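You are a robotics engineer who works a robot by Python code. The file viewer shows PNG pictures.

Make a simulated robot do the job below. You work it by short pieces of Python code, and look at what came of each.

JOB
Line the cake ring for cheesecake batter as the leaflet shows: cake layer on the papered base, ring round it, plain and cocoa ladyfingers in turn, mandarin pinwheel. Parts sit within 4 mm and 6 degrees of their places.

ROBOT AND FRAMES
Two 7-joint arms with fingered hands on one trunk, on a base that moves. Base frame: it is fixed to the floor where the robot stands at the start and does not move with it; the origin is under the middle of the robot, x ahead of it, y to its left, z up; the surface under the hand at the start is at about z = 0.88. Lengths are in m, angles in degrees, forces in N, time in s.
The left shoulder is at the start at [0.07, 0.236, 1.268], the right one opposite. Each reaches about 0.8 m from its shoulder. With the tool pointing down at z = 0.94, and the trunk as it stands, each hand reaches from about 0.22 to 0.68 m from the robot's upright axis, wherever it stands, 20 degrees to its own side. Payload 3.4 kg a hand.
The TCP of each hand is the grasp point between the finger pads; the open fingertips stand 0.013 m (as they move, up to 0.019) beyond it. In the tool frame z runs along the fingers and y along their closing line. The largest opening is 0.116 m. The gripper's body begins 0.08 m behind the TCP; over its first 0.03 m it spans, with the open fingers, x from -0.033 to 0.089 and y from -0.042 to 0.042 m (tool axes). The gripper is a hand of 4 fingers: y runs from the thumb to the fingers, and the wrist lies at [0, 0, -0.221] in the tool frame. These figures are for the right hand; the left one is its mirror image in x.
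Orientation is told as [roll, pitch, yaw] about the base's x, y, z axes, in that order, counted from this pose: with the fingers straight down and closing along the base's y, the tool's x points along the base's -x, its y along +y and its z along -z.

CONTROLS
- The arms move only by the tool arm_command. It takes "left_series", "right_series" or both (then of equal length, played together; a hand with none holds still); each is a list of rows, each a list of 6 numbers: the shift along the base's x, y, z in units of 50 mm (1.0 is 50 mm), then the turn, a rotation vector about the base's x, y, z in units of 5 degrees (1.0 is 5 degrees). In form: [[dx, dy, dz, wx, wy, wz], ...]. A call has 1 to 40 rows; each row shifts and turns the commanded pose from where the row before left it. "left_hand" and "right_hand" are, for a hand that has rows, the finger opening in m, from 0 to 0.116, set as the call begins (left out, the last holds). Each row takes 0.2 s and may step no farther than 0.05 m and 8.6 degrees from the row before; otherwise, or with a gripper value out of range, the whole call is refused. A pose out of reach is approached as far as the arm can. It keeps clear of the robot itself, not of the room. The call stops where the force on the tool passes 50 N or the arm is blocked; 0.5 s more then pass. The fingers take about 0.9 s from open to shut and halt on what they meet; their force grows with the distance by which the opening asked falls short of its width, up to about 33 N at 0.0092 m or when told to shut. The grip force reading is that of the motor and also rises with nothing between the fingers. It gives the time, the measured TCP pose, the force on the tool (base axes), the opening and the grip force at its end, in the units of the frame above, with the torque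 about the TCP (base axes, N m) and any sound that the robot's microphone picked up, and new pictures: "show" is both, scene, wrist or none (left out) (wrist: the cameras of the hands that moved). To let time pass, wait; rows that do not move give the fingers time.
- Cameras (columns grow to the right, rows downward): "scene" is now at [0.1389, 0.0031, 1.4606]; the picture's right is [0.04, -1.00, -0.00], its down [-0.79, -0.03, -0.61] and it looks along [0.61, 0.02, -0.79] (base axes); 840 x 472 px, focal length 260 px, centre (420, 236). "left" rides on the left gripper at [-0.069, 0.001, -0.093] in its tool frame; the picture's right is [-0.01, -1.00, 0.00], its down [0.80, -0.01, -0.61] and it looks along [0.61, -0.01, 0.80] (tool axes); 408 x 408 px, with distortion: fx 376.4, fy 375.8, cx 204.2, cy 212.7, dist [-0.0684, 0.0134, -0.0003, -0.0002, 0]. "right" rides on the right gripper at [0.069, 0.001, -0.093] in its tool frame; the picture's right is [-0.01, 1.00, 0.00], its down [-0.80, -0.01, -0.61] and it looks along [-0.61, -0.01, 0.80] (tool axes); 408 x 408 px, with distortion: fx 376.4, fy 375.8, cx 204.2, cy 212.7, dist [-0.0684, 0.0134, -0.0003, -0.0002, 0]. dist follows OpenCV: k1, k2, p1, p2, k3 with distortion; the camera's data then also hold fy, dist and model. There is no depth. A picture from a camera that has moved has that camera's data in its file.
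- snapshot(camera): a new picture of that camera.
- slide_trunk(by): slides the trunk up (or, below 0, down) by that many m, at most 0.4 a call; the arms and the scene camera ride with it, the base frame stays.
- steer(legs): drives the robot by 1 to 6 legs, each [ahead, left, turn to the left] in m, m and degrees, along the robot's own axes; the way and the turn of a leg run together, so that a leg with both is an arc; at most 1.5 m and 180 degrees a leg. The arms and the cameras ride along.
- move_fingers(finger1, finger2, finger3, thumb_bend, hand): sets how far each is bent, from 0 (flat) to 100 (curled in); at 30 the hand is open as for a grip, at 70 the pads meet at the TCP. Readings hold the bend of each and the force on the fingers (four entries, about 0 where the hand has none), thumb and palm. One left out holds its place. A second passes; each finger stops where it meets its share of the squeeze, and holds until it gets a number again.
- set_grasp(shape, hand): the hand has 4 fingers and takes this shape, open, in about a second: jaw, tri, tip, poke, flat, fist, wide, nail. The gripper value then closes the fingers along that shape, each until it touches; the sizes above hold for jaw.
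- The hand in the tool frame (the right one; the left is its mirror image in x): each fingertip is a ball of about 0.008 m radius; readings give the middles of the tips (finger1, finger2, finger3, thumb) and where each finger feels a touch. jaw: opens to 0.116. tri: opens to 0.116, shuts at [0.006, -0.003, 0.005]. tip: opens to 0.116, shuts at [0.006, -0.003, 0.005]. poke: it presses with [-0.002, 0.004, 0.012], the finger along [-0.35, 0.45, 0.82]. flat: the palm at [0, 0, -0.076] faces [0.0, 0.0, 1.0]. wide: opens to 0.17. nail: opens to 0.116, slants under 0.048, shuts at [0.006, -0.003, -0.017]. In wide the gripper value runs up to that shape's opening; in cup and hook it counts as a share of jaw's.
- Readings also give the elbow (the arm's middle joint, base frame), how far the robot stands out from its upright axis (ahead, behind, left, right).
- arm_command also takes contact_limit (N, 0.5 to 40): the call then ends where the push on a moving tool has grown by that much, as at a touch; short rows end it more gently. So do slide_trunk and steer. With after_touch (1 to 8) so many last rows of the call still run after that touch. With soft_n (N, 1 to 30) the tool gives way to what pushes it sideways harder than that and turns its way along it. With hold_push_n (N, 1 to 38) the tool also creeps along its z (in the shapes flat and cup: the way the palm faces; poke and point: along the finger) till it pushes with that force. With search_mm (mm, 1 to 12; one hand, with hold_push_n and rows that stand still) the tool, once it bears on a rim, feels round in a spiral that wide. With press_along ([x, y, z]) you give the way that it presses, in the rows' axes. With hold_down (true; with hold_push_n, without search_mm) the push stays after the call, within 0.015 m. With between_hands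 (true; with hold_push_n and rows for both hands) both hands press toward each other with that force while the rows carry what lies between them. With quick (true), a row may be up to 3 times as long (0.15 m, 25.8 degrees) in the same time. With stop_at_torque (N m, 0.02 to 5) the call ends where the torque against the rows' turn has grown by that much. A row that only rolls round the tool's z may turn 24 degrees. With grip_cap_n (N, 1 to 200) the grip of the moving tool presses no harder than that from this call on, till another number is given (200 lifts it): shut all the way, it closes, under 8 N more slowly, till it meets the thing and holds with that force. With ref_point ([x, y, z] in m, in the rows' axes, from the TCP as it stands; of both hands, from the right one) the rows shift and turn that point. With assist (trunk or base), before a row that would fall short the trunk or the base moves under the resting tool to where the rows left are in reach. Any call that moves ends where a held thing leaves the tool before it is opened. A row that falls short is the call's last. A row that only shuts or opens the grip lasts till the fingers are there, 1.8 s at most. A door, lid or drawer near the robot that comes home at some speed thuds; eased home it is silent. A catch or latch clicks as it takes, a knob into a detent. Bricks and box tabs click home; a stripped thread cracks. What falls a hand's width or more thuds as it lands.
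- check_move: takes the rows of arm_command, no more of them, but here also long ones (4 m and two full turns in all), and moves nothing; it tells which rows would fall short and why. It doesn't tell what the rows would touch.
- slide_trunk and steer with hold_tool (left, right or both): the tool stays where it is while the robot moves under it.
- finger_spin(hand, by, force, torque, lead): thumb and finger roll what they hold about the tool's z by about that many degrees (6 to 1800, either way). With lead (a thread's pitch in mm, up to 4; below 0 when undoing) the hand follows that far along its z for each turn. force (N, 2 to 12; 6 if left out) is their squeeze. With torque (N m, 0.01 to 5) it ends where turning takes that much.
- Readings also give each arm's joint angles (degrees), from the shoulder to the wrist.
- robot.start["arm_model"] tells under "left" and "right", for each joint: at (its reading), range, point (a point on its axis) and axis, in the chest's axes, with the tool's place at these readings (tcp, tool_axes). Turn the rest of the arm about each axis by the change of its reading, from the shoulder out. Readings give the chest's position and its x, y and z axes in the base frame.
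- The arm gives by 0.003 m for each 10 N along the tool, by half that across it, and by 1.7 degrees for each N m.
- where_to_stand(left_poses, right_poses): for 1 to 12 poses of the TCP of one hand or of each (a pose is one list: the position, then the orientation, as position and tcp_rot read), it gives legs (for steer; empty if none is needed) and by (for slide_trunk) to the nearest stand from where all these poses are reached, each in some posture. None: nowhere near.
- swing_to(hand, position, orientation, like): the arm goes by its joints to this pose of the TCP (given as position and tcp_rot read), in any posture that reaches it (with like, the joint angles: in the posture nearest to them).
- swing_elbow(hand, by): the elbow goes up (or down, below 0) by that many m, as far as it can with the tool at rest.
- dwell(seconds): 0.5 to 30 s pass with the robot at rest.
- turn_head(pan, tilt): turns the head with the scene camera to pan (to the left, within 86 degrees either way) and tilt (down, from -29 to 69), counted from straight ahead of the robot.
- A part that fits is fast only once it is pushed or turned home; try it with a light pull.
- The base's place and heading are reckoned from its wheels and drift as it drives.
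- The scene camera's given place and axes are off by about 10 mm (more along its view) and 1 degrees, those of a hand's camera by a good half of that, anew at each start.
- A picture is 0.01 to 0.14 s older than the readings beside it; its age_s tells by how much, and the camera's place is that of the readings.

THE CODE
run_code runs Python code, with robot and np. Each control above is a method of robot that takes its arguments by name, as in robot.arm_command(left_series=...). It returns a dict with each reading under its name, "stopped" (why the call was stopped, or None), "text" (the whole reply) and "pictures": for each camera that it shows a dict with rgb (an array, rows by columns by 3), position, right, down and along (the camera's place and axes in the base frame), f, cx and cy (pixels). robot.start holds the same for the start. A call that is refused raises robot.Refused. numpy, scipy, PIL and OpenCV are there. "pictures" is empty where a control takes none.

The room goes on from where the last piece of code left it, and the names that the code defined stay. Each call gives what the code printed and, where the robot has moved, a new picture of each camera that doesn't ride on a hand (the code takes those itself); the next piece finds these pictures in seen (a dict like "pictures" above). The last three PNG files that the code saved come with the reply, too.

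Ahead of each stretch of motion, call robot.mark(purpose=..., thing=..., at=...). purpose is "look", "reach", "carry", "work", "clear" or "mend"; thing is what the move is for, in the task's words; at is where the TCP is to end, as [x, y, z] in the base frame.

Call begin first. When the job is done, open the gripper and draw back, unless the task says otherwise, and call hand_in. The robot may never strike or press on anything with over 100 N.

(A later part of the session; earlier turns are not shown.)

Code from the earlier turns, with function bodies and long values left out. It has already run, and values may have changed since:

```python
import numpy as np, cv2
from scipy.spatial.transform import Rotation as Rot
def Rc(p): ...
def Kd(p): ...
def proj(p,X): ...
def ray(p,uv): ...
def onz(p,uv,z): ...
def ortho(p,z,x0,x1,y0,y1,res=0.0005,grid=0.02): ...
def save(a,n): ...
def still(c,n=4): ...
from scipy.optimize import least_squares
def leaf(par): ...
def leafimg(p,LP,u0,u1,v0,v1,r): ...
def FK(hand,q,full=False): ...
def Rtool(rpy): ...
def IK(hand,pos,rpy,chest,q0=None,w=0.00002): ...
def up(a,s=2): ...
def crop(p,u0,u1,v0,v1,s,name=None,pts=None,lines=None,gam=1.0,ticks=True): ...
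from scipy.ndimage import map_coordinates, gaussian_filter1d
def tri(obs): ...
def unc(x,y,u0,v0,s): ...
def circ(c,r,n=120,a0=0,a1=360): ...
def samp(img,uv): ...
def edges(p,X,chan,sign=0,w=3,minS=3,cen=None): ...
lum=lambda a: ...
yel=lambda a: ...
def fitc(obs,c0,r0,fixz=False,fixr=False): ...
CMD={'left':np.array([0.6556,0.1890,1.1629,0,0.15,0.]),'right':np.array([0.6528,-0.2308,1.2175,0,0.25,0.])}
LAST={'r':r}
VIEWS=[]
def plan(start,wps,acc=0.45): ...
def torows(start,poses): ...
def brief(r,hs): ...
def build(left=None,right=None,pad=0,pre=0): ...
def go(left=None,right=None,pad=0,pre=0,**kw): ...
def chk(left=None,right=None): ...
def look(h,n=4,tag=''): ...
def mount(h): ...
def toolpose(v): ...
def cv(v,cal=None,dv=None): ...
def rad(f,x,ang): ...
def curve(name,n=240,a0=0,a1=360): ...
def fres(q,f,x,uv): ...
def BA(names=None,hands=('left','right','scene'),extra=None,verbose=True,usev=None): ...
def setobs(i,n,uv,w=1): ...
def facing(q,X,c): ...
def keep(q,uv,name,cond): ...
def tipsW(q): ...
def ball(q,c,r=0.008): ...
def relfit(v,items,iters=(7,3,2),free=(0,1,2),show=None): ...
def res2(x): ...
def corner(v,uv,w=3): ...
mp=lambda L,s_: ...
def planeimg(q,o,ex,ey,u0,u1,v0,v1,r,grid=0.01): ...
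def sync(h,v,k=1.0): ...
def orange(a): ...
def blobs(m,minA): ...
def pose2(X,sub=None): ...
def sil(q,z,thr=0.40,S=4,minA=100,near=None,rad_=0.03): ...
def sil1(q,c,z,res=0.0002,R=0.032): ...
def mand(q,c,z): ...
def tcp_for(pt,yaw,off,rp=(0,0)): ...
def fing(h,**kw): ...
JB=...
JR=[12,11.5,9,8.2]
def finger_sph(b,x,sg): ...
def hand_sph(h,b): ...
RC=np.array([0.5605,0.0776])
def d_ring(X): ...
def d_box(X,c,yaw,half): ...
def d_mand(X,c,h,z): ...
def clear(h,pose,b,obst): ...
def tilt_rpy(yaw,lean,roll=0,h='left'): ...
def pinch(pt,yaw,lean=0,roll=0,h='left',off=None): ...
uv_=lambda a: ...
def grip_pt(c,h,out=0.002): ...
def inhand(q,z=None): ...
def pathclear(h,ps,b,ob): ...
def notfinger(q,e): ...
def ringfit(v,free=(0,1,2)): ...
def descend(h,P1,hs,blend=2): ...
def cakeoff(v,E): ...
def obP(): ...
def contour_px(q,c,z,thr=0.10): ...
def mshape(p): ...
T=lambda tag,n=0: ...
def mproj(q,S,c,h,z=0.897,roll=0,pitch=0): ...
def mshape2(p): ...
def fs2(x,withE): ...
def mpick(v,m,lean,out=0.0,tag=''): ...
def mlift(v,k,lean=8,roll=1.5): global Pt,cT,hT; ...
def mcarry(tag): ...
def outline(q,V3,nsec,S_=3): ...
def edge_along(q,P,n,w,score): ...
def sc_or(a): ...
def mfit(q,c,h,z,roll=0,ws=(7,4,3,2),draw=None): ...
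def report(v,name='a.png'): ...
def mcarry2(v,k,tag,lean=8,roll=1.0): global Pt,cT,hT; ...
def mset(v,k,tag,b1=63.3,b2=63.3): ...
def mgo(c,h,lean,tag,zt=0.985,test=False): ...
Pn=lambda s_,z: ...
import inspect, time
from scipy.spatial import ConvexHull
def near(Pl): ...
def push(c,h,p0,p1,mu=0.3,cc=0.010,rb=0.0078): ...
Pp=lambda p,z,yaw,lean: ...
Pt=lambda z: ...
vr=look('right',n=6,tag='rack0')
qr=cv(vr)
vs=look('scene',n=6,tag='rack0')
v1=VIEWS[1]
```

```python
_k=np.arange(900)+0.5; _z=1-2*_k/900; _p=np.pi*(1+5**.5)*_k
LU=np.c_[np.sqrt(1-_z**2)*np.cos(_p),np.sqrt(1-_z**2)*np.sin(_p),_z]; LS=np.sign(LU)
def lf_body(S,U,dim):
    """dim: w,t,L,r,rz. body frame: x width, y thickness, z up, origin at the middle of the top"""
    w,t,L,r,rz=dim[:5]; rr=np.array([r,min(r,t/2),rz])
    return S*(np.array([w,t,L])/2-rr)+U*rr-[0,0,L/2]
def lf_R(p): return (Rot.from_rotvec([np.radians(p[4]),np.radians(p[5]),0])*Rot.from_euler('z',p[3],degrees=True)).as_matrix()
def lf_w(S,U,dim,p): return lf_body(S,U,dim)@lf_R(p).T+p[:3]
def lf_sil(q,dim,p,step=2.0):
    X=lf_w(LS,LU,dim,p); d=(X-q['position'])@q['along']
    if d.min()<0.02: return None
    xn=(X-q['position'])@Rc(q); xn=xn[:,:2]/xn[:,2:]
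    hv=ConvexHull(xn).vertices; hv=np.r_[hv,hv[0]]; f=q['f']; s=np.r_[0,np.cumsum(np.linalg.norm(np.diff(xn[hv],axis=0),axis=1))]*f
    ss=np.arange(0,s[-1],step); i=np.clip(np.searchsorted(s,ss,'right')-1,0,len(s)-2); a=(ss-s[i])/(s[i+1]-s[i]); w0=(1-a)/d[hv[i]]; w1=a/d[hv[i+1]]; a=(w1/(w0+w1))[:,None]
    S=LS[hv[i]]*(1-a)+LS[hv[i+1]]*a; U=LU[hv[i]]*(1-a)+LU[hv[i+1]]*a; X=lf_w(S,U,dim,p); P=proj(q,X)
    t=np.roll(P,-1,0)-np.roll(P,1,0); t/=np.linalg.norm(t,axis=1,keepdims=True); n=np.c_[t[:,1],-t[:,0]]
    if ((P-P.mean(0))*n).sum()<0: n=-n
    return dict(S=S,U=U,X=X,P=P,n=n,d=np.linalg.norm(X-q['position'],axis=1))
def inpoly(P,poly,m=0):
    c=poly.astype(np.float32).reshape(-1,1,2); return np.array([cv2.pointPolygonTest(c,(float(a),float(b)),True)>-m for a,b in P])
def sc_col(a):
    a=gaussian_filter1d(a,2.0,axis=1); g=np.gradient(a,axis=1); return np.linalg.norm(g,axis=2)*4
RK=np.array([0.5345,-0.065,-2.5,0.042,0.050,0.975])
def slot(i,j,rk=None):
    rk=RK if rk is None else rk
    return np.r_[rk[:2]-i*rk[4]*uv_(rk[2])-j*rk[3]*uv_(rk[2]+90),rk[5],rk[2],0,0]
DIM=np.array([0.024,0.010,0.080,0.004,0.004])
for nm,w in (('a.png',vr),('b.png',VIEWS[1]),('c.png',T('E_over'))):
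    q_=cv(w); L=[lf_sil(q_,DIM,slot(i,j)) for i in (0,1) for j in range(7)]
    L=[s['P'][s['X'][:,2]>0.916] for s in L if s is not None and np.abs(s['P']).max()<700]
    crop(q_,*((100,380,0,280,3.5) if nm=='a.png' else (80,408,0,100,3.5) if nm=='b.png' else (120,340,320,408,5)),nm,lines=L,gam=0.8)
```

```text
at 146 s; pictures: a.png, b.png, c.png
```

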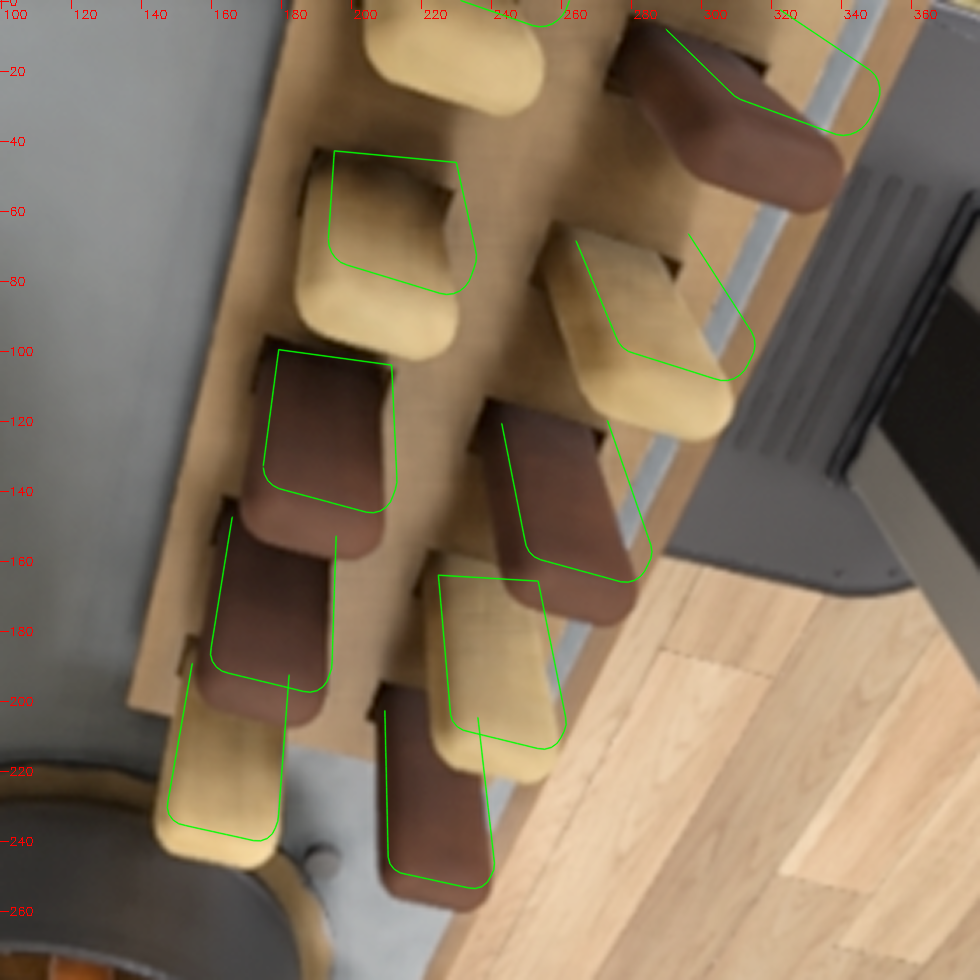

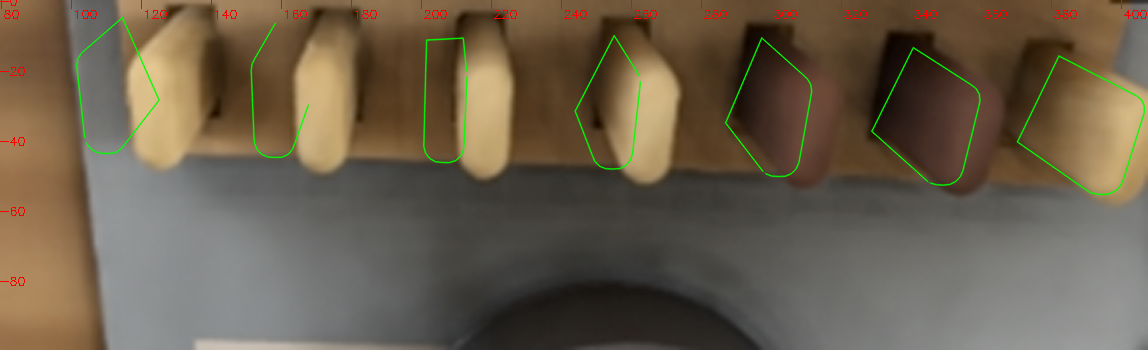

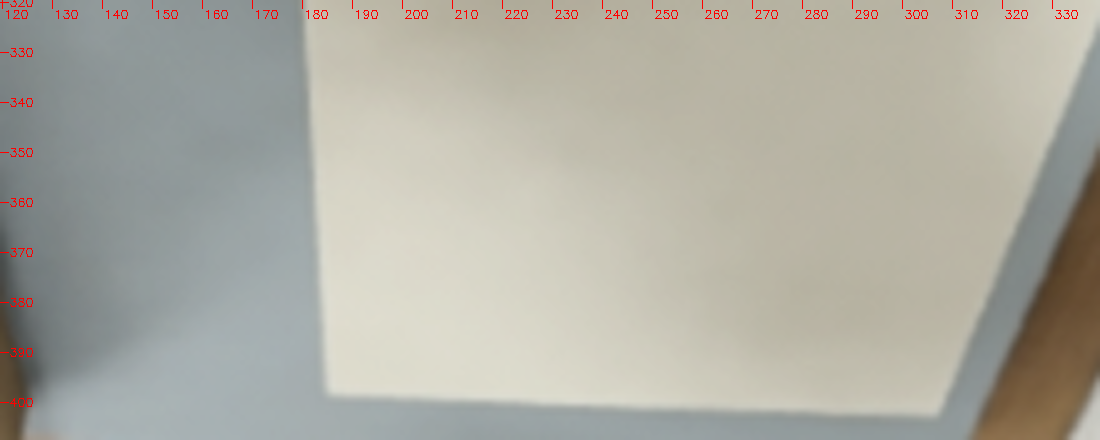

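```python
def lf_obs(q,dim,poses,w,zmin=0.919,gmin=3.0,mask=None,only=None):
    Ss={k:lf_sil(q,dim,p) for k,p in poses.items()}; Ss={k:s for k,s in Ss.items() if s is not None and np.abs(s['P']).max()<1200}; out={}
    H,W=q['rgb'].shape[:2]
    for k,s in Ss.items():
        if only is not None and k not in only: continue
        ok=(s['X'][:,2]>zmin)&(s['P'][:,0]>4)&(s['P'][:,1]>4)&(s['P'][:,0]<W-5)&(s['P'][:,1]<H-5)
        if ok.sum()<4: continue
        for k2,s2 in Ss.items():
            if k2!=k and np.linalg.norm(poses[k2][:2]-q['position'][:2])<np.linalg.norm(poses[k][:2]-q['position'][:2]):
                vis=s2['X'][:,2]>zmin-0.004
                if vis.sum()>3 and ok.any(): ok[ok]&=~inpoly(s['P'][ok],cv2.convexHull(s2['P'][vis].astype(np.float32))[:,0],2.0)
        if mask is not None and ok.any(): ok[ok]&=mask(q,s['X'][ok],s['P'][ok])
        if ok.sum()<4: continue
        s={a:b[ok] for a,b in s.items()}; d,g,o=edge_along(q,s['P'],s['n'],w,sc_col); o&=g>gmin
        s['E']=s['P']+s['n']*d[:,None]; s['g']=g; out[k]={a:b[o] for a,b in s.items()}
    return out
def lf_res(q,dim,p,o): return ((proj(q,lf_w(o['S'],o['U'],dim,p))-o['E'])*o['n']).sum(1)
RK=np.array([0.5350,-0.0655,-2.3,0.0402,0.0495,0.982]); DIM=np.array([0.025,0.0105,0.085,0.004,0.004])
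VW=[vr,VIEWS[1],VIEWS[72],VIEWS[73]]; KS=[(i,j) for i in (0,1) for j in range(7)]
dvs=np.zeros((len(VW),3))
def qv(a,d): return cv(VW[a],dv=VW[a].get('dv',np.zeros(6))+np.r_[d,0,0,0])
t0=time.time()
for w in (5,3,2,2):
    O=[lf_obs(qv(a,dvs[a]),DIM,{k:slot(*k) for k in KS},w,zmin=0.925) for a in range(len(VW))]
    def f(x):
        rk=x[:6]; dm=np.r_[x[6:8],0.085,x[8:10]]; dv=x[10:].reshape(-1,3); out=[dv.ravel()/0.0003]
        for a in range(len(VW)):
            q_=qv(a,dv[a]); out+=[lf_res(q_,dm,slot(*k,rk),o) for k,o in O[a].items() if len(o['E'])]
        return np.concatenate(out)
    s=least_squares(f,np.r_[RK,DIM[[0,1,3,4]],dvs.ravel()],x_scale=np.r_[.001,.001,1,.001,.001,.001,[.001]*(4+dvs.size)],loss='soft_l1',f_scale=0.4,max_nfev=15)
    RK=s.x[:6]; DIM=np.r_[s.x[6:8],0.085,s.x[8:10]]; dvs=s.x[10:].reshape(-1,3); print(np.round(RK,4),np.round(DIM*1000,2),np.round(dvs*1000,1).tolist(),np.median(np.abs(s.fun)),time.time()-t0)
for a,nm in ((0,'a.png'),(1,'b.png'),(2,'c.png')):
    q_=qv(a,dvs[a]); L=[lf_sil(q_,DIM,slot(i,j)) for i in (0,1) for j in range(7)]
    L=[s['P'] for s in L if s is not None and np.abs(s['P']).max()<900]
    crop(q_,*((100,380,0,280,3.5) if nm=='a.png' else (80,408,0,100,3.5) if nm=='b.png' else (120,340,320,408,5)),nm,lines=L,gam=0.8)
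```

```text
[ 0.5349 -0.0614 -2.0075  0.0404  0.0499  0.9801] [26.92 12.29 85.    5.67  7.44] [[-0.4, 0.2, -0.8], [-0.0, 0.0, 2.7], [-0.4, -1.1, -0.0], [0.1, -0.3, -0.0]] 0.3251026241844476 2.4386470317840576
[ 0.5346 -0.0618 -2.0747  0.0401  0.0502  0.9805] [27.38 12.86 85.    7.03  9.1 ] [[-0.4, -1.0, -0.0], [0.1, 0.9, 0.0], [-0.0, 0.0, -0.0], [0.1, -0.0, -0.0]] 0.2219168077308747 5.532886743545532
[ 0.5346 -0.0621 -2.0762  0.0401  0.0502  0.9804] [27.49 12.56 85.    7.06  9.15] [[-0.4, -1.7, 0.1], [-0.0, 0.4, -0.1], [0.0, 0.1, 0.0], [0.1, -0.1, 0.0]] 0.21512160463320756 7.034024000167847
[ 0.5346 -0.0621 -2.0788  0.0401  0.0502  0.9805] [27.49 12.58 85.    7.06  9.35] [[-0.4, -1.7, 0.2], [-0.0, 0.4, -0.2], [0.0, 0.1, 0.0], [0.2, -0.0, 0.0]] 0.21364642452906013 7.9940571784973145
at 146 s; pictures: a.png, b.png, c.png
```

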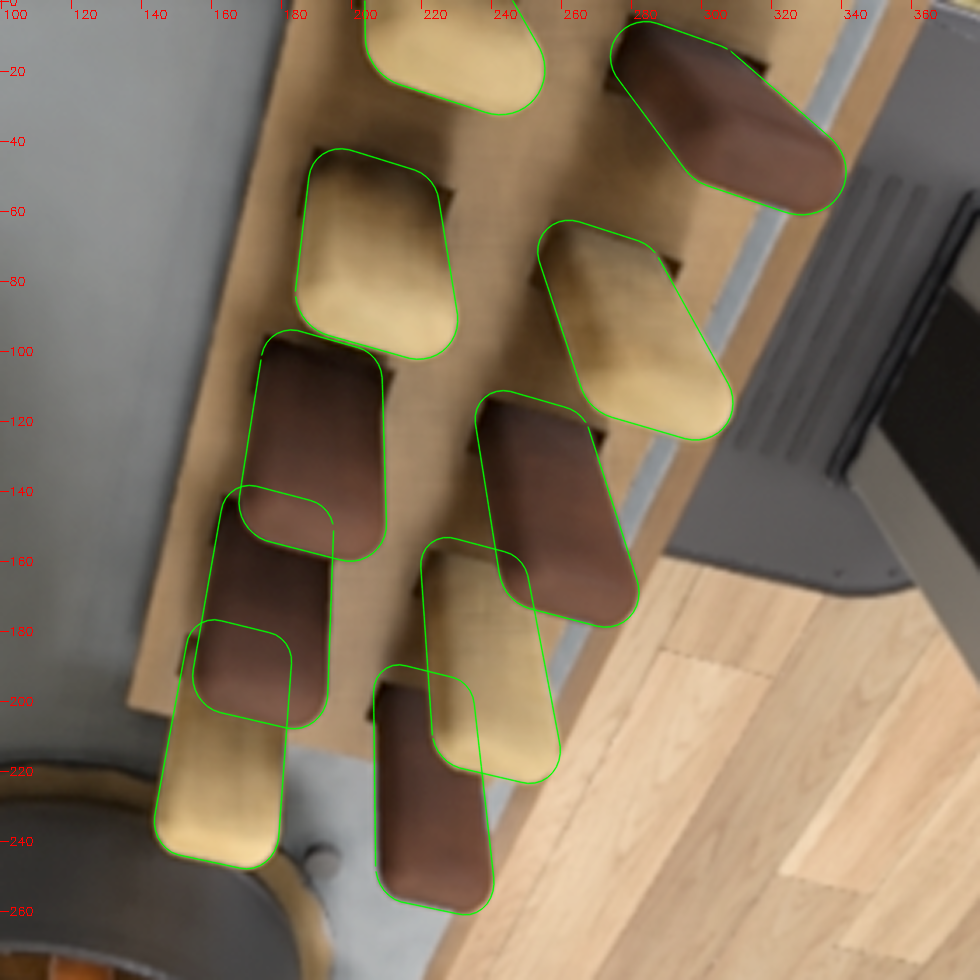

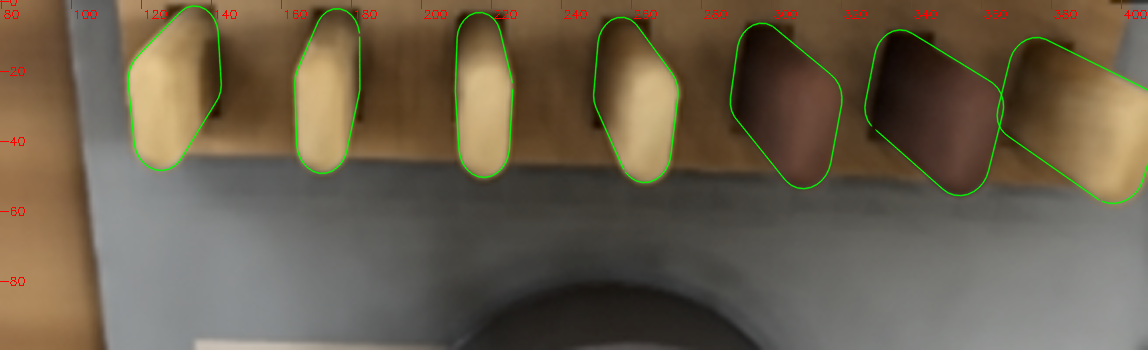

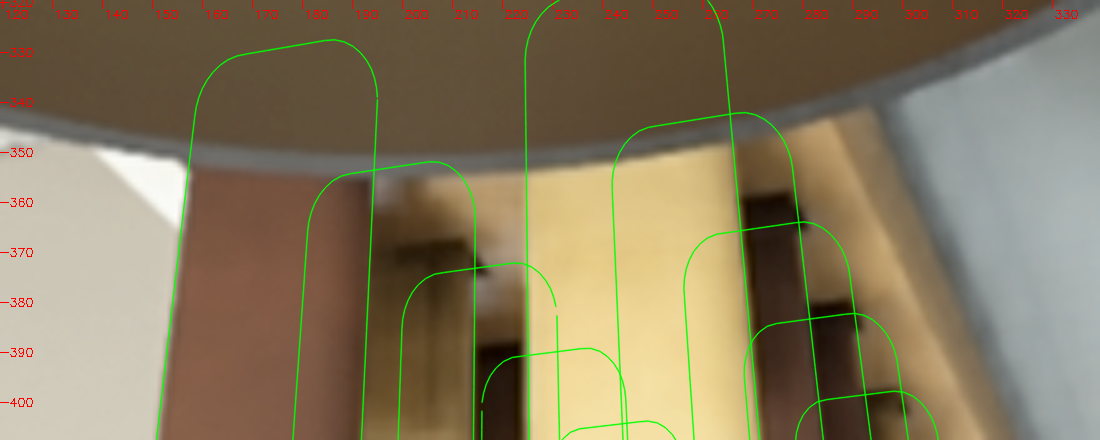

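```python
print(JB[0],{k:JB[k] for k in JB if k>=55},JR)
DIM=np.array([0.0273,0.0123,0.085,0.0068,0.008])
def d_lf(X,p,dim=None):
    dim=DIM if dim is None else dim; r=0.0058
    L=(X-p[:3])@lf_R(p)+[0,0,dim[2]/2]; e=np.abs(L)-(dim[:3]/2-r)
    return np.linalg.norm(np.maximum(e,0),axis=1)+np.minimum(e.max(1),0)-r
RACK={k:slot(*k) for k in KS}; COL=dict(zip(KS,'PCCPPPP'+'CPCPCCC')); RING={}
ZD=0.8985; TH=[-2.4+360/14*i for i in range(14)]; RL=0.0623
def tgt(i,r=RL,dt=0,L=None): 
    return np.r_[RC+r*uv_(TH[i])+dt*uv_(TH[i]+90),ZD+(DIM[2] if L is None else L),TH[i]+90,0,0]
OFFR=np.array([-0.019,0,0.0045]); LEAN=-10
def lfpose(p,yaw,depth,lean=None): return pinch(p[:3]-[0,0,depth],yaw,LEAN if lean is None else lean,0,'right',OFFR)
def obL(skip=None,ring=None):
    ob={'ring':d_ring}
    for k,p in list(RACK.items())+list((RING if ring is None else ring).items()):
        if k!=skip: ob[str(k)]=(lambda X,p=p:d_lf(X,p))
    return ob
for b in (63.3,64.2,65,66.2):
    print(b,'gap',round(2*(hand_sph('right',[0,b,b,0])['f2'][-1,1]-0.008)*1000,1),[ (dp,clear('right',lfpose(RACK[(0,3)],177.9,dp),[0,b,b,0],obL((0,3)))[0]) for dp in (0.010,0.012,0.014)])
print(clear('right',lfpose(RACK[(1,3)],177.9,0.012),[0,64.2,64.2,0],obL((1,3))))
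full={i:tgt(i) for i in range(14)}
for L in (0.080,0.085):
    full={i:tgt(i,L=L) for i in range(14)}
    print(L,clear('right',lfpose(full[3],TH[3]+90,0.012),[0,64.2,64.2,0],obL(3,full)))
YW=[TH[i]+90 if i<=6 else TH[i]-90 for i in range(14)]
for i in range(14):
    P=lfpose(tgt(i),YW[i],0.012); Pk=lfpose(RACK[(0,0)],177.9,-0.02)
    rows=np.array([Pk,P+[0,0,0.1,0,0,0],P]); 
    ps=np.r_[plan(CMD['right'],[(Pk,0.047,0)])[1::3],[Pk],plan(Pk,[(rows[1],0.047,0)]),[P]]
    d=np.diff(np.r_[[CMD['right']],ps],axis=0)
    ser=[]; prev=CMD['right']
    for P_ in ps:
        ser.append(list((P_[:3]-prev[:3])/0.05)+list(np.degrees(Rot.from_matrix(Rtool(P_[3:])@Rtool(prev[3:]).T).as_rotvec())/5)); prev=P_
    print(i,round(YW[i]),robot.check_move(right_series=[[float(x) for x in r_] for r_ in ser])['text'][:300])
```

```text
[(25, -78), (64, -52), (83, -27), (94, -14)] {60: [(25, -78), (45, -38), (32.5, -12.5), (22.5, 5)], 70: [(25, -78), (39, -35), (22, -10), (8, 5)]} [12, 11.5, 9, 8.2]
63.3 gap 19.4 [(0.01, (0.8, 'f2', '(0, 4)')), (0.012, (-0.3, 'f2', '(0, 4)')), (0.014, (-1.6, 'f2', '(0, 4)'))]
64.2 gap 16.8 [(0.01, (1.5, 'f2', '(0, 4)')), (0.012, (0.3, 'f2', '(0, 4)')), (0.014, (-0.9, 'f2', '(0, 4)'))]
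65 gap 14.5 [(0.01, (2.1, 'f2', '(0, 4)')), (0.012, (0.8, 'f2', '(0, 4)')), (0.014, (-0.3, 'f2', '(0, 4)'))]
66.2 gap 11.0 [(0.01, (2.8, 'f2', '(0, 4)')), (0.012, (1.7, 'f2', '(0, 4)')), (0.014, (0.5, 'f2', '(0, 4)'))]
[(0.3, 'f2', '(1, 4)'), (0.3, 'f3', '(1, 2)'), (10.3, 'f1', '(0, 5)'), (10.3, 'th', '(0, 1)')]
0.08 [(3.3, 'f3', 'ring'), (9.8, 'f2', '2'), (9.9, 'f2', '4'), (10.2, 'f1', '12')]
0.085 [(7.9, 'f3', 'ring'), (9.8, 'f2', '2'), (9.9, 'f2', '4'), (10.2, 'f1', '12')]
0 88 right hand would fall short: row 14, 15, 16, 17, 18, 19 (row 14: the arm would meet the other arm; short by 0.015 m and 8.0 degrees; the last pose is in reach with the trunk moved by -0.2 m; with assist the robot looks for a place from which the rows are in reach)
right fingertips at the last pose, 
1 113 right hand would fall short: row 10, 11, 12, 13, 14, 15, 16 (row 10: the arm would meet the other arm; short by 0.004 m and 1.0 degrees; the last pose is in reach with the trunk moved by -0.2 m; with assist the robot looks for a place from which the rows are in reach)
right fingertips at the last po
2 139 right hand would fall short: row 9, 10, 11, 12, 13 (row 9: the arm would meet the other arm; short by 0.034 m and 7.0 degrees; the last pose is in reach with the trunk moved by -0.2 m; with assist the robot looks for a place from which the rows are in reach)
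right fingertips at the last pose, as now
3 165 right hand would fall short: row 9, 10, 11, 12, 13 (row 9: the arm would meet the other arm; short by 0.045 m and 3.0 degrees; the last pose is in reach with the trunk moved by -0.2 m; with assist the robot looks for a place from which the rows are in reach)
right fingertips at the last pose, as now
4 190 right hand would fall short: row 9, 10, 11, 12, 13 (row 9: the arm would meet the other arm; short by 0.046 m and 3.0 degrees; the last pose is in reach with the trunk moved by -0.25 m; with assist the robot looks for a place from which the rows are in reach)
right fingertips at the last pose, as no
5 216 right hand would fall short: row 9, 10, 11, 12, 13 (row 9: the arm would meet the other arm; short by 0.021 m and 4.0 degrees; the last pose is in reach with the trunk moved by -0.25 m; with assist the robot looks for a place from which the rows are in reach)
right fingertips at the last pose, as no
6 242 right hand would fall short: row 10, 11, 12, 13, 14, 15, 16 (row 10: the arm would meet the other arm; short by 0.003 m and 1.0 degrees; another posture of the arm reaches the last pose; with assist the robot looks for a place from which the rows are in reach)
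right fingertips at the last pose, as n
7 88 right hand would fall short: row 14, 15, 16, 17, 18 (row 14: the arm would meet the other arm; short by 0.006 m and 3.0 degrees; another posture of the arm reaches the last pose; with assist the robot looks for a place from which the rows are in reach)
right fingertips at the last pose, as now bent 
8 113 right hand would fall short: row 13, 14, 15 (row 13: the arm would meet the other arm; short by 0.013 m and 6.0 degrees; another posture of the arm reaches the last pose; with assist the robot looks for a place from which the rows are in reach)
right fingertips at the last pose, as now bent (base fr
9 139 right hand would fall short: row 11, 12 (row 11: the arm would meet the other arm; short by 0.014 m and 5.0 degrees; another posture of the arm reaches the last pose; with assist the robot looks for a place from which the rows are in reach)
right fingertips at the last pose, as now bent (base frame)
10 165 right hand would fall short: row 9, 10 (row 9: the arm would meet the other arm; short by 0.016 m and 2.0 degrees; another posture of the arm reaches the last pose; with assist the robot looks for a place from which the rows are in reach)
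right fingertips at the last pose, as now bent (base frame): 
11 190 right hand would fall short: row 9, 10, 11 (row 9: the arm would meet the other arm; short by 0.025 m and 3.0 degrees; another posture of the arm reaches the last pose; with assist the robot looks for a place from which the rows are in reach)
right fingertips at the last pose, as now bent (base fram
12 216 right hand would fall short: row 10, 11, 12, 13 (row 10: the arm would meet the other arm; short by 0.024 m and 7.0 degrees; another posture of the arm reaches the last pose; with assist the robot looks for a place from which the rows are in reach)
right fingertips at the last pose, as now bent (bas
13 242 right hand would fall short: row 11, 12, 13, 14, 15, 16 (row 11: the arm would meet the other arm; short by 0.008 m and 3.0 degrees; the last pose is in reach with the trunk moved by -0.25 m; with assist the robot looks for a place from which the rows are in reach)
right fingertips at the last pose,
at 146 s; pictures: scene
```

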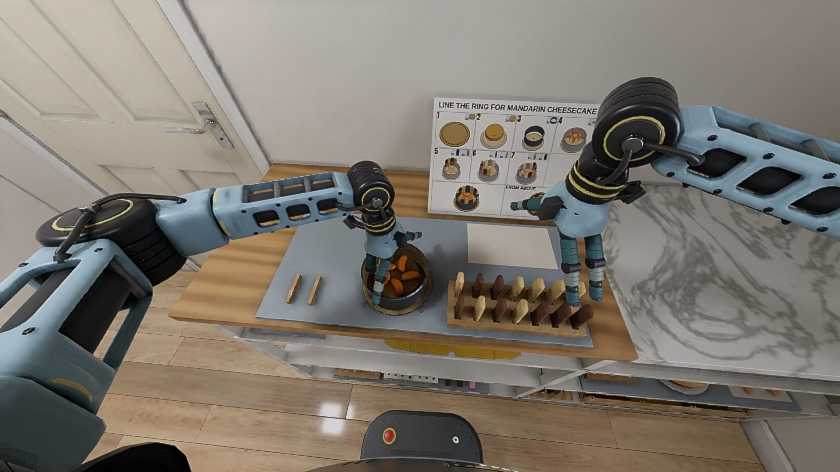

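```python
SEQ=[(0,0),(1,0),(1,1),(0,1),(0,6),(0,2),(0,3),(1,2),(1,3),(1,4),(0,4),(1,5),(0,5),(1,6)]
print(''.join(COL[k] for k in SEQ))
yawL,leanL=98,19
e=tilt_rpy(yawL,leanL,0,'left'); dep=np.radians(90-37.3-leanL)
cam=np.r_[RC+0.385*np.cos(dep)*uv_(yawL),0.965+0.385*np.sin(dep)]
PARK=np.r_[cam-Rtool(e)@np.array([-0.069,0.001,-0.093]),e]; print(cam,PARK,np.linalg.norm(PARK[:2]-RC))
P0=CMD['left'].copy(); Pup=P0+[0,0,0.052,0,0,0]
print(pathclear('left',plan(P0,[(Pup,0.02)]),[63.8,0,0,62.6],obP()))
sync('right',vr,1.0)
YP=177.9
Ppre=lfpose(RACK[SEQ[0]],YP,-0.022); print(Ppre)
WL=[(Pup+[0,0.02,0.05,0,0,0],0.04,0.03),(PARK,0.04)]; WR=[(Ppre+[0,-0.005,0.03,0,0,-4],0.04,0.025),(Ppre,0.02)]
sv=CMD['left'].copy()
psL=np.r_[plan(P0,[(Pup,0.025)]),plan(Pup,WL)]; psR=plan(CMD['right'],WR); n0=len(plan(P0,[(Pup,0.025)]))
psR=np.r_[[CMD['right']]*n0,psR]; print(len(psL),len(psR))
_,a=build(left=psL,right=psR); print(robot.check_move(**a)['text'])
def ser(P0,ps):
    out=[]; prev=P0
    for P_ in ps:
        out.append([float(x) for x in np.r_[(P_[:3]-prev[:3])/0.05,np.degrees(Rot.from_matrix(Rtool(P_[3:])@Rtool(prev[3:]).T).as_rotvec())/5]]); prev=P_
    return out
for i in (0,2,3,4,5,6,7,10,13):
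    P=lfpose(tgt(i),YW[i],0.011)
    R_=[CMD['right'],CMD['right'],Ppre,Ppre+[0,0,0.07,0,0,0],P+[0,0,0.1,0,0,0],P]; L_=[Pup,PARK,PARK,PARK,PARK,PARK]
    print(i,robot.check_move(left_series=ser(P0,L_),right_series=ser(CMD['right'],R_))['text'][:200])
```

```text
PCPCPCPCPCPCPC
[0.51592253 0.39478518 1.1786151 ] [ 0.53020642  0.30033531  1.11314608  0.         19.         98.        ] 0.22478594128876833
(4.8, 'f1', 'm2', 0)
sync right [ 1.1 -0.5 -1.3] [ 0.11 -0.27 -0.09]
[ 5.52505539e-01 -6.28050992e-02  1.01026811e+00  0.00000000e+00
  1.00000000e+01  1.77900000e+02]
12 14
every row is in reach
left fingertips at the last pose, as now bent (base frame): [[0.509, 0.314, 1.103], [0.44, 0.273, 1.13], [0.626, 0.301, 1.134], [0.546, 0.319, 1.102]]
right fingertips at the last pose, as now bent (base frame): [[0.565, -0.157, 1.028], [0.528, -0.157, 1.021], [0.534, 0.032, 1.02], [0.571, 0.032, 1.027]]
0 every row is in reach
left fingertips at the last pose, as now bent (base frame): [[0.509, 0.314, 1.103], [0.44, 0.273, 1.13], [0.626, 0.3, 1.134], [0.546, 0.319, 1.102]]
right fingertips at the last 
2 every row is in reach
left fingertips at the last pose, as now bent (base frame): [[0.509, 0.314, 1.103], [0.44, 0.273, 1.13], [0.626, 0.3, 1.134], [0.546, 0.319, 1.102]]
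right fingertips at the last 
3 every row is in reach
left fingertips at the last pose, as now bent (base frame): [[0.509, 0.314, 1.103], [0.44, 0.273, 1.13], [0.626, 0.3, 1.134], [0.546, 0.319, 1.102]]
right fingertips at the last 
4 every row is in reach
left fingertips at the last pose, as now bent (base frame): [[0.509, 0.314, 1.103], [0.44, 0.273, 1.13], [0.626, 0.3, 1.134], [0.546, 0.319, 1.102]]
right fingertips at the last 
5 every row is in reach
left fingertips at the last pose, as now bent (base frame): [[0.509, 0.314, 1.103], [0.44, 0.273, 1.13], [0.626, 0.3, 1.134], [0.546, 0.319, 1.102]]
right fingertips at the last 
6 every row is in reach
left fingertips at the last pose, as now bent (base frame): [[0.509, 0.314, 1.103], [0.44, 0.273, 1.13], [0.626, 0.3, 1.134], [0.546, 0.319, 1.102]]
right fingertips at the last 
7 every row is in reach
left fingertips at the last pose, as now bent (base frame): [[0.509, 0.314, 1.103], [0.44, 0.273, 1.13], [0.626, 0.3, 1.134], [0.546, 0.319, 1.102]]
right fingertips at the last 
10 every row is in reach
left fingertips at the last pose, as now bent (base frame): [[0.509, 0.314, 1.103], [0.44, 0.273, 1.13], [0.626, 0.3, 1.134], [0.546, 0.319, 1.102]]
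right fingertips at the last 
13 every row is in reach
left fingertips at the last pose, as now bent (base frame): [[0.509, 0.314, 1.103], [0.44, 0.273, 1.13], [0.626, 0.3, 1.134], [0.546, 0.319, 1.102]]
right fingertips at the last
at 146 s; pictures: scene
```

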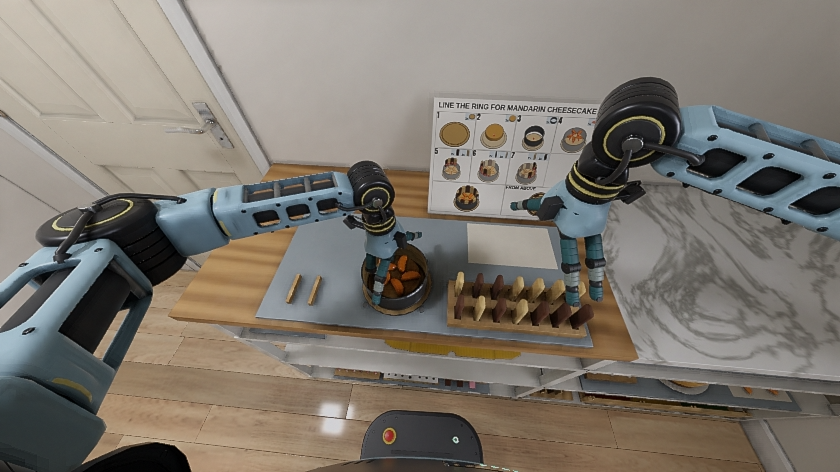

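```python
robot.mark(purpose="clear",thing="mandarin",at=[float(x) for x in PARK[:3]])
r=go(left=[(P0+[0,0,0.012,0,0,0],0.008,0),(Pup,0.025)])
robot.mark(purpose="reach",thing="plain ladyfinger",at=[float(x) for x in lfpose(RACK[SEQ[0]],YP,0.011)[:3]])
r=fing('right',finger1=0,finger2=63.8,finger3=63.8,thumb_bend=0)
r=go(left=WL,right=WR,left_hand=0.116,grip_cap_n=200)
print(r['right_bend'],r['right_fingertips'],r['left_bend'])
v=look('right',tag='L0_pre'); q=cv(v); vl=look('left',tag='park'); ql=cv(vl)
def lines_(q,poses,dim=None):
    L=[lf_sil(q,DIM if dim is None else dim,p) for p in poses]
    return [np.r_[s['P'],s['P'][:1]] for s in L if s is not None and np.abs(s['P']).max()<900]
crop(q,0,408,0,408,2.5,'a.png',lines=lines_(q,[RACK[k] for k in [(0,0),(0,1),(1,0),(1,1)]]))
crop(ql,0,408,0,408,2.5,'b.png',lines=[proj(ql,curve(k_)) for k_ in['C','R','skirt']])
```

```text
rows 4 t 147.0 stopped None
  left [0.5727, 0.0863, 0.9939] [1.3, 6.5, 65.8] cmd [0.5734, 0.0859, 0.9935, 1.3347, 6.4282, 65.7771] F [1.1, -0.2, -1.7] gap 0.0225 grip 0.1 q [78.4, 35.6, -85.0, 101.8, -94.1, 86.8, 41.4]
   ["left joints allow a turn about the tool's z of: [210.0, -130.0]"]
t 148.4 None pos [0.5315, -0.1907, 1.0881] F [0.0, 0.4, 0.4] bend [0.0, 24.0, 24.0, 0.0] ff [0.1, 0.0, 0.0, 0.0, 0.0, 0.0] gap 0.1695 grip 0.1 
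   tips [[0.0189, 0.0916, -0.011], [-0.0192, 0.0723, 0.0022], [-0.0197, -0.0719, 0.0016], [0.018, -0.0918, -0.0112]] touch None
rows 11 t 152.0 stopped None
  left [0.5294, 0.3015, 1.1133] [0.0, 19.4, 97.8] cmd [0.5302, 0.3003, 1.1131, 0.0, 19.0, 98.0] F [-0.3, -0.6, 0.9] gap 0.1161 grip 0.1 q [79.7, 85.7, -68.4, 117.5, -70.9, 87.7, 41.1]
  right [0.5534, -0.0628, 1.0108] [0.2, 10.1, 178.1] cmd [0.5525, -0.0628, 1.0103, 0.0, 10.0, 177.9] F [-0.1, 0.0, 0.2] gap 0.1694 grip 0.0 q [87.9, 32.4, -94.3, 115.0, -104.1, 85.0, -4.4]
   ["left joints allow a turn about the tool's z of: [210.0, -130.0]", "right joints allow a turn about the tool's z of: [180.0, -170.0]"]
[0.0, 63.0, 63.0, 0.0] [[0.0189, 0.0916, -0.011], [-0.0186, 0.0189, 0.0056], [-0.0185, -0.0189, 0.0054], [0.018, -0.0918, -0.0112]] [30.0, 29.0, 30.0, 24.0]
at 152 s; pictures: scene, a.png, b.png
```

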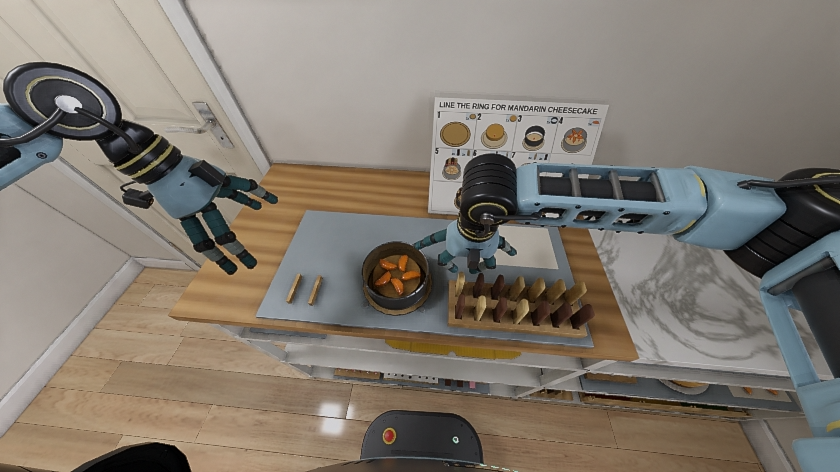

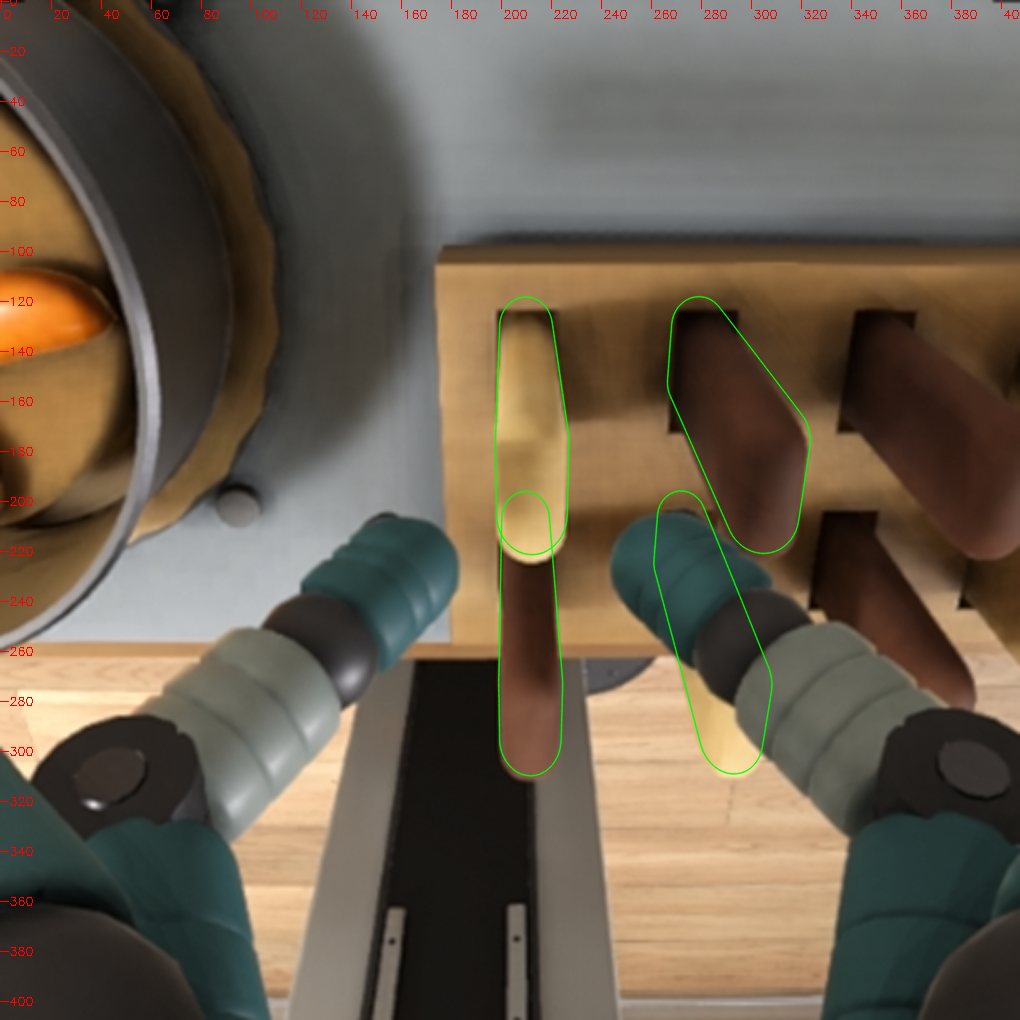

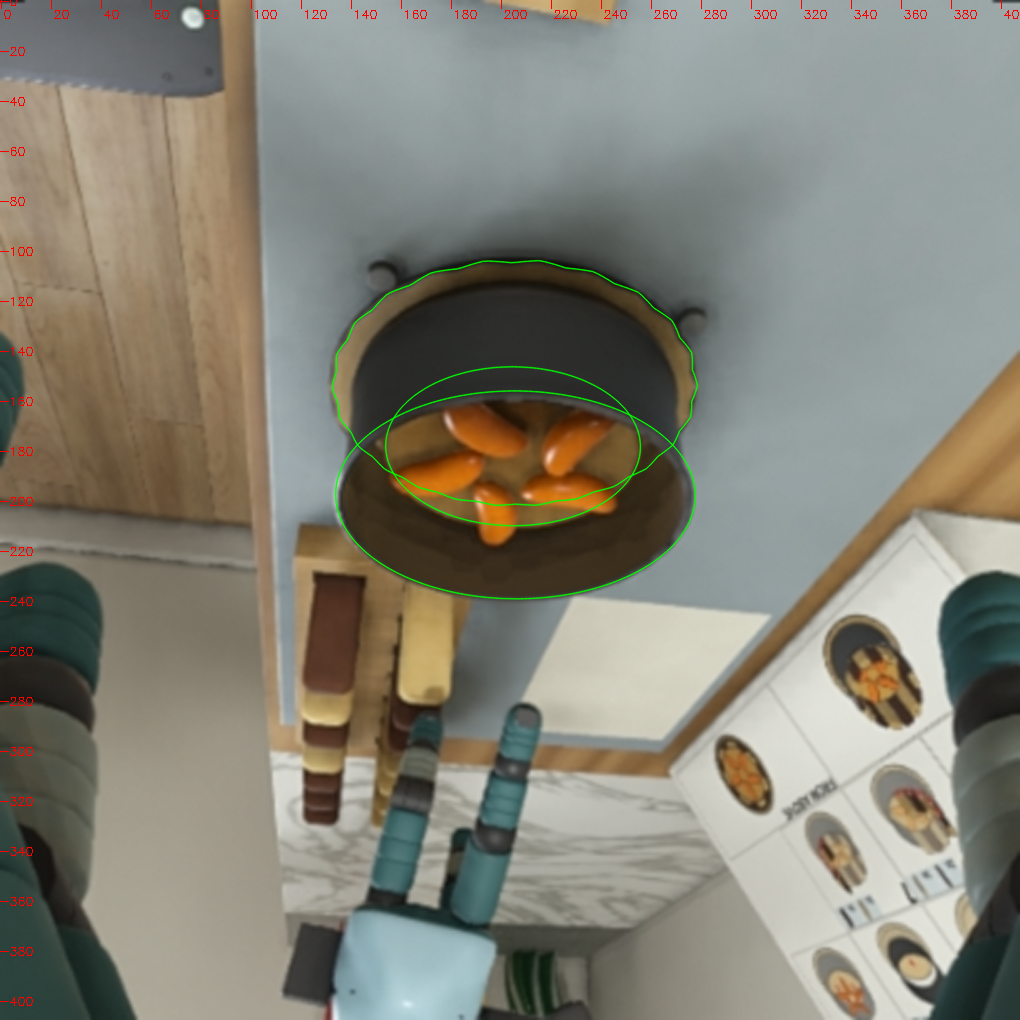

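```python
def handmask(hq,b,h='right',m=3.0):
    """mask against the fingers of hand h, whose calibrated view is hq"""
    S=np.concatenate([s_ for k_,s_ in hand_sph(h,b).items() if k_!='cam']); C=S[:,:3]@hq['RT'].T+hq['T']
    def f(q,X,P):
        d=X-q['position']; L=np.linalg.norm(d,axis=1); d=d/L[:,None]; c=C-q['position']; t=d@c.T
        dist=np.sqrt(np.maximum((c**2).sum(1)[None]-t**2,0))
        return ~((dist<S[None,:,3]+0.001+t*m/q['f'])&(t>0.0)).any(1)
    return f
E=ringfit(vl); ql=cv(vl); print(cakeoff(vl,E))
VW=[vr,VIEWS[1],v,vl]; dvs=np.zeros((len(VW),3)); hm=handmask(q,[0,63,63,0]); MS=[None,None,hm,hm]
for w in (4,3,2):
    O=[lf_obs(qv(a,dvs[a]),DIM,{k:slot(*k) for k in KS},w,zmin=0.925,mask=MS[a]) for a in range(len(VW))]
    def f(x):
        rk=x[:6]; dm=np.r_[x[6:8],0.085,x[8:10]]; dv=x[10:].reshape(-1,3); out=[(dv/np.array([0.0005,0.0005,0.0003,0.0001])[:,None]).ravel()]
        for a in range(len(VW)):
            q_=qv(a,dv[a]); out+=[lf_res(q_,dm,slot(*k,rk),o) for k,o in O[a].items() if len(o['E'])]
        return np.concatenate(out)
    s=least_squares(f,np.r_[RK,DIM[[0,1,3,4]],dvs.ravel()],x_scale=np.r_[.001,.001,1,.001,.001,.001,[.001]*(4+dvs.size)],loss='soft_l1',f_scale=0.4,max_nfev=15)
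    RK=s.x[:6]; DIM=np.r_[s.x[6:8],0.085,s.x[8:10]]; dvs=s.x[10:].reshape(-1,3); print(np.round(RK,4),np.round(DIM*1000,2),np.round(dvs*1000,1).tolist(),np.median(np.abs(s.fun)))
q2=qv(2,dvs[2]); q3=qv(3,dvs[3])
crop(q2,170,400,100,330,4.5,'a.png',lines=lines_(q2,[slot(*k) for k in [(0,0),(0,1),(0,2),(1,0),(1,1)]]),gam=0.8)
crop(q3,105,205,200,340,7,'b.png',lines=lines_(q3,[slot(*k) for k in [(0,0),(1,0),(1,1)]]),gam=0.8)
crop(q2,180,250,110,240,8,'c.png',gam=0.8)
```

```text
dv [ 0.62  0.25 -1.02] n [207, 197, 276] med 0.14
[ 0.05 -0.36]
[ 0.5343 -0.062  -2.0881  0.0401  0.0501  0.9806] [27.29 12.12 85.    6.46  8.53] [[-0.7, -1.2, 0.0], [-0.1, 0.9, -0.7], [1.3, 0.0, -0.1], [-0.0, -0.0, 0.0]] 0.2621068395469258
[ 0.5343 -0.062  -2.0964  0.04    0.05    0.9805] [27.25 12.09 85.    6.4   8.01] [[-0.7, -1.1, 0.0], [-0.1, 0.9, -0.5], [1.3, 0.0, -0.1], [-0.0, -0.0, 0.0]] 0.25391141355144375
[ 0.5343 -0.062  -2.0919  0.04    0.05    0.9805] [27.25 12.11 85.    6.39  8.06] [[-0.7, -1.2, 0.0], [-0.1, 0.9, -0.6], [1.3, 0.0, -0.1], [-0.0, -0.0, 0.0]] 0.24166516265633145
at 152 s; pictures: a.png, b.png, c.png
```

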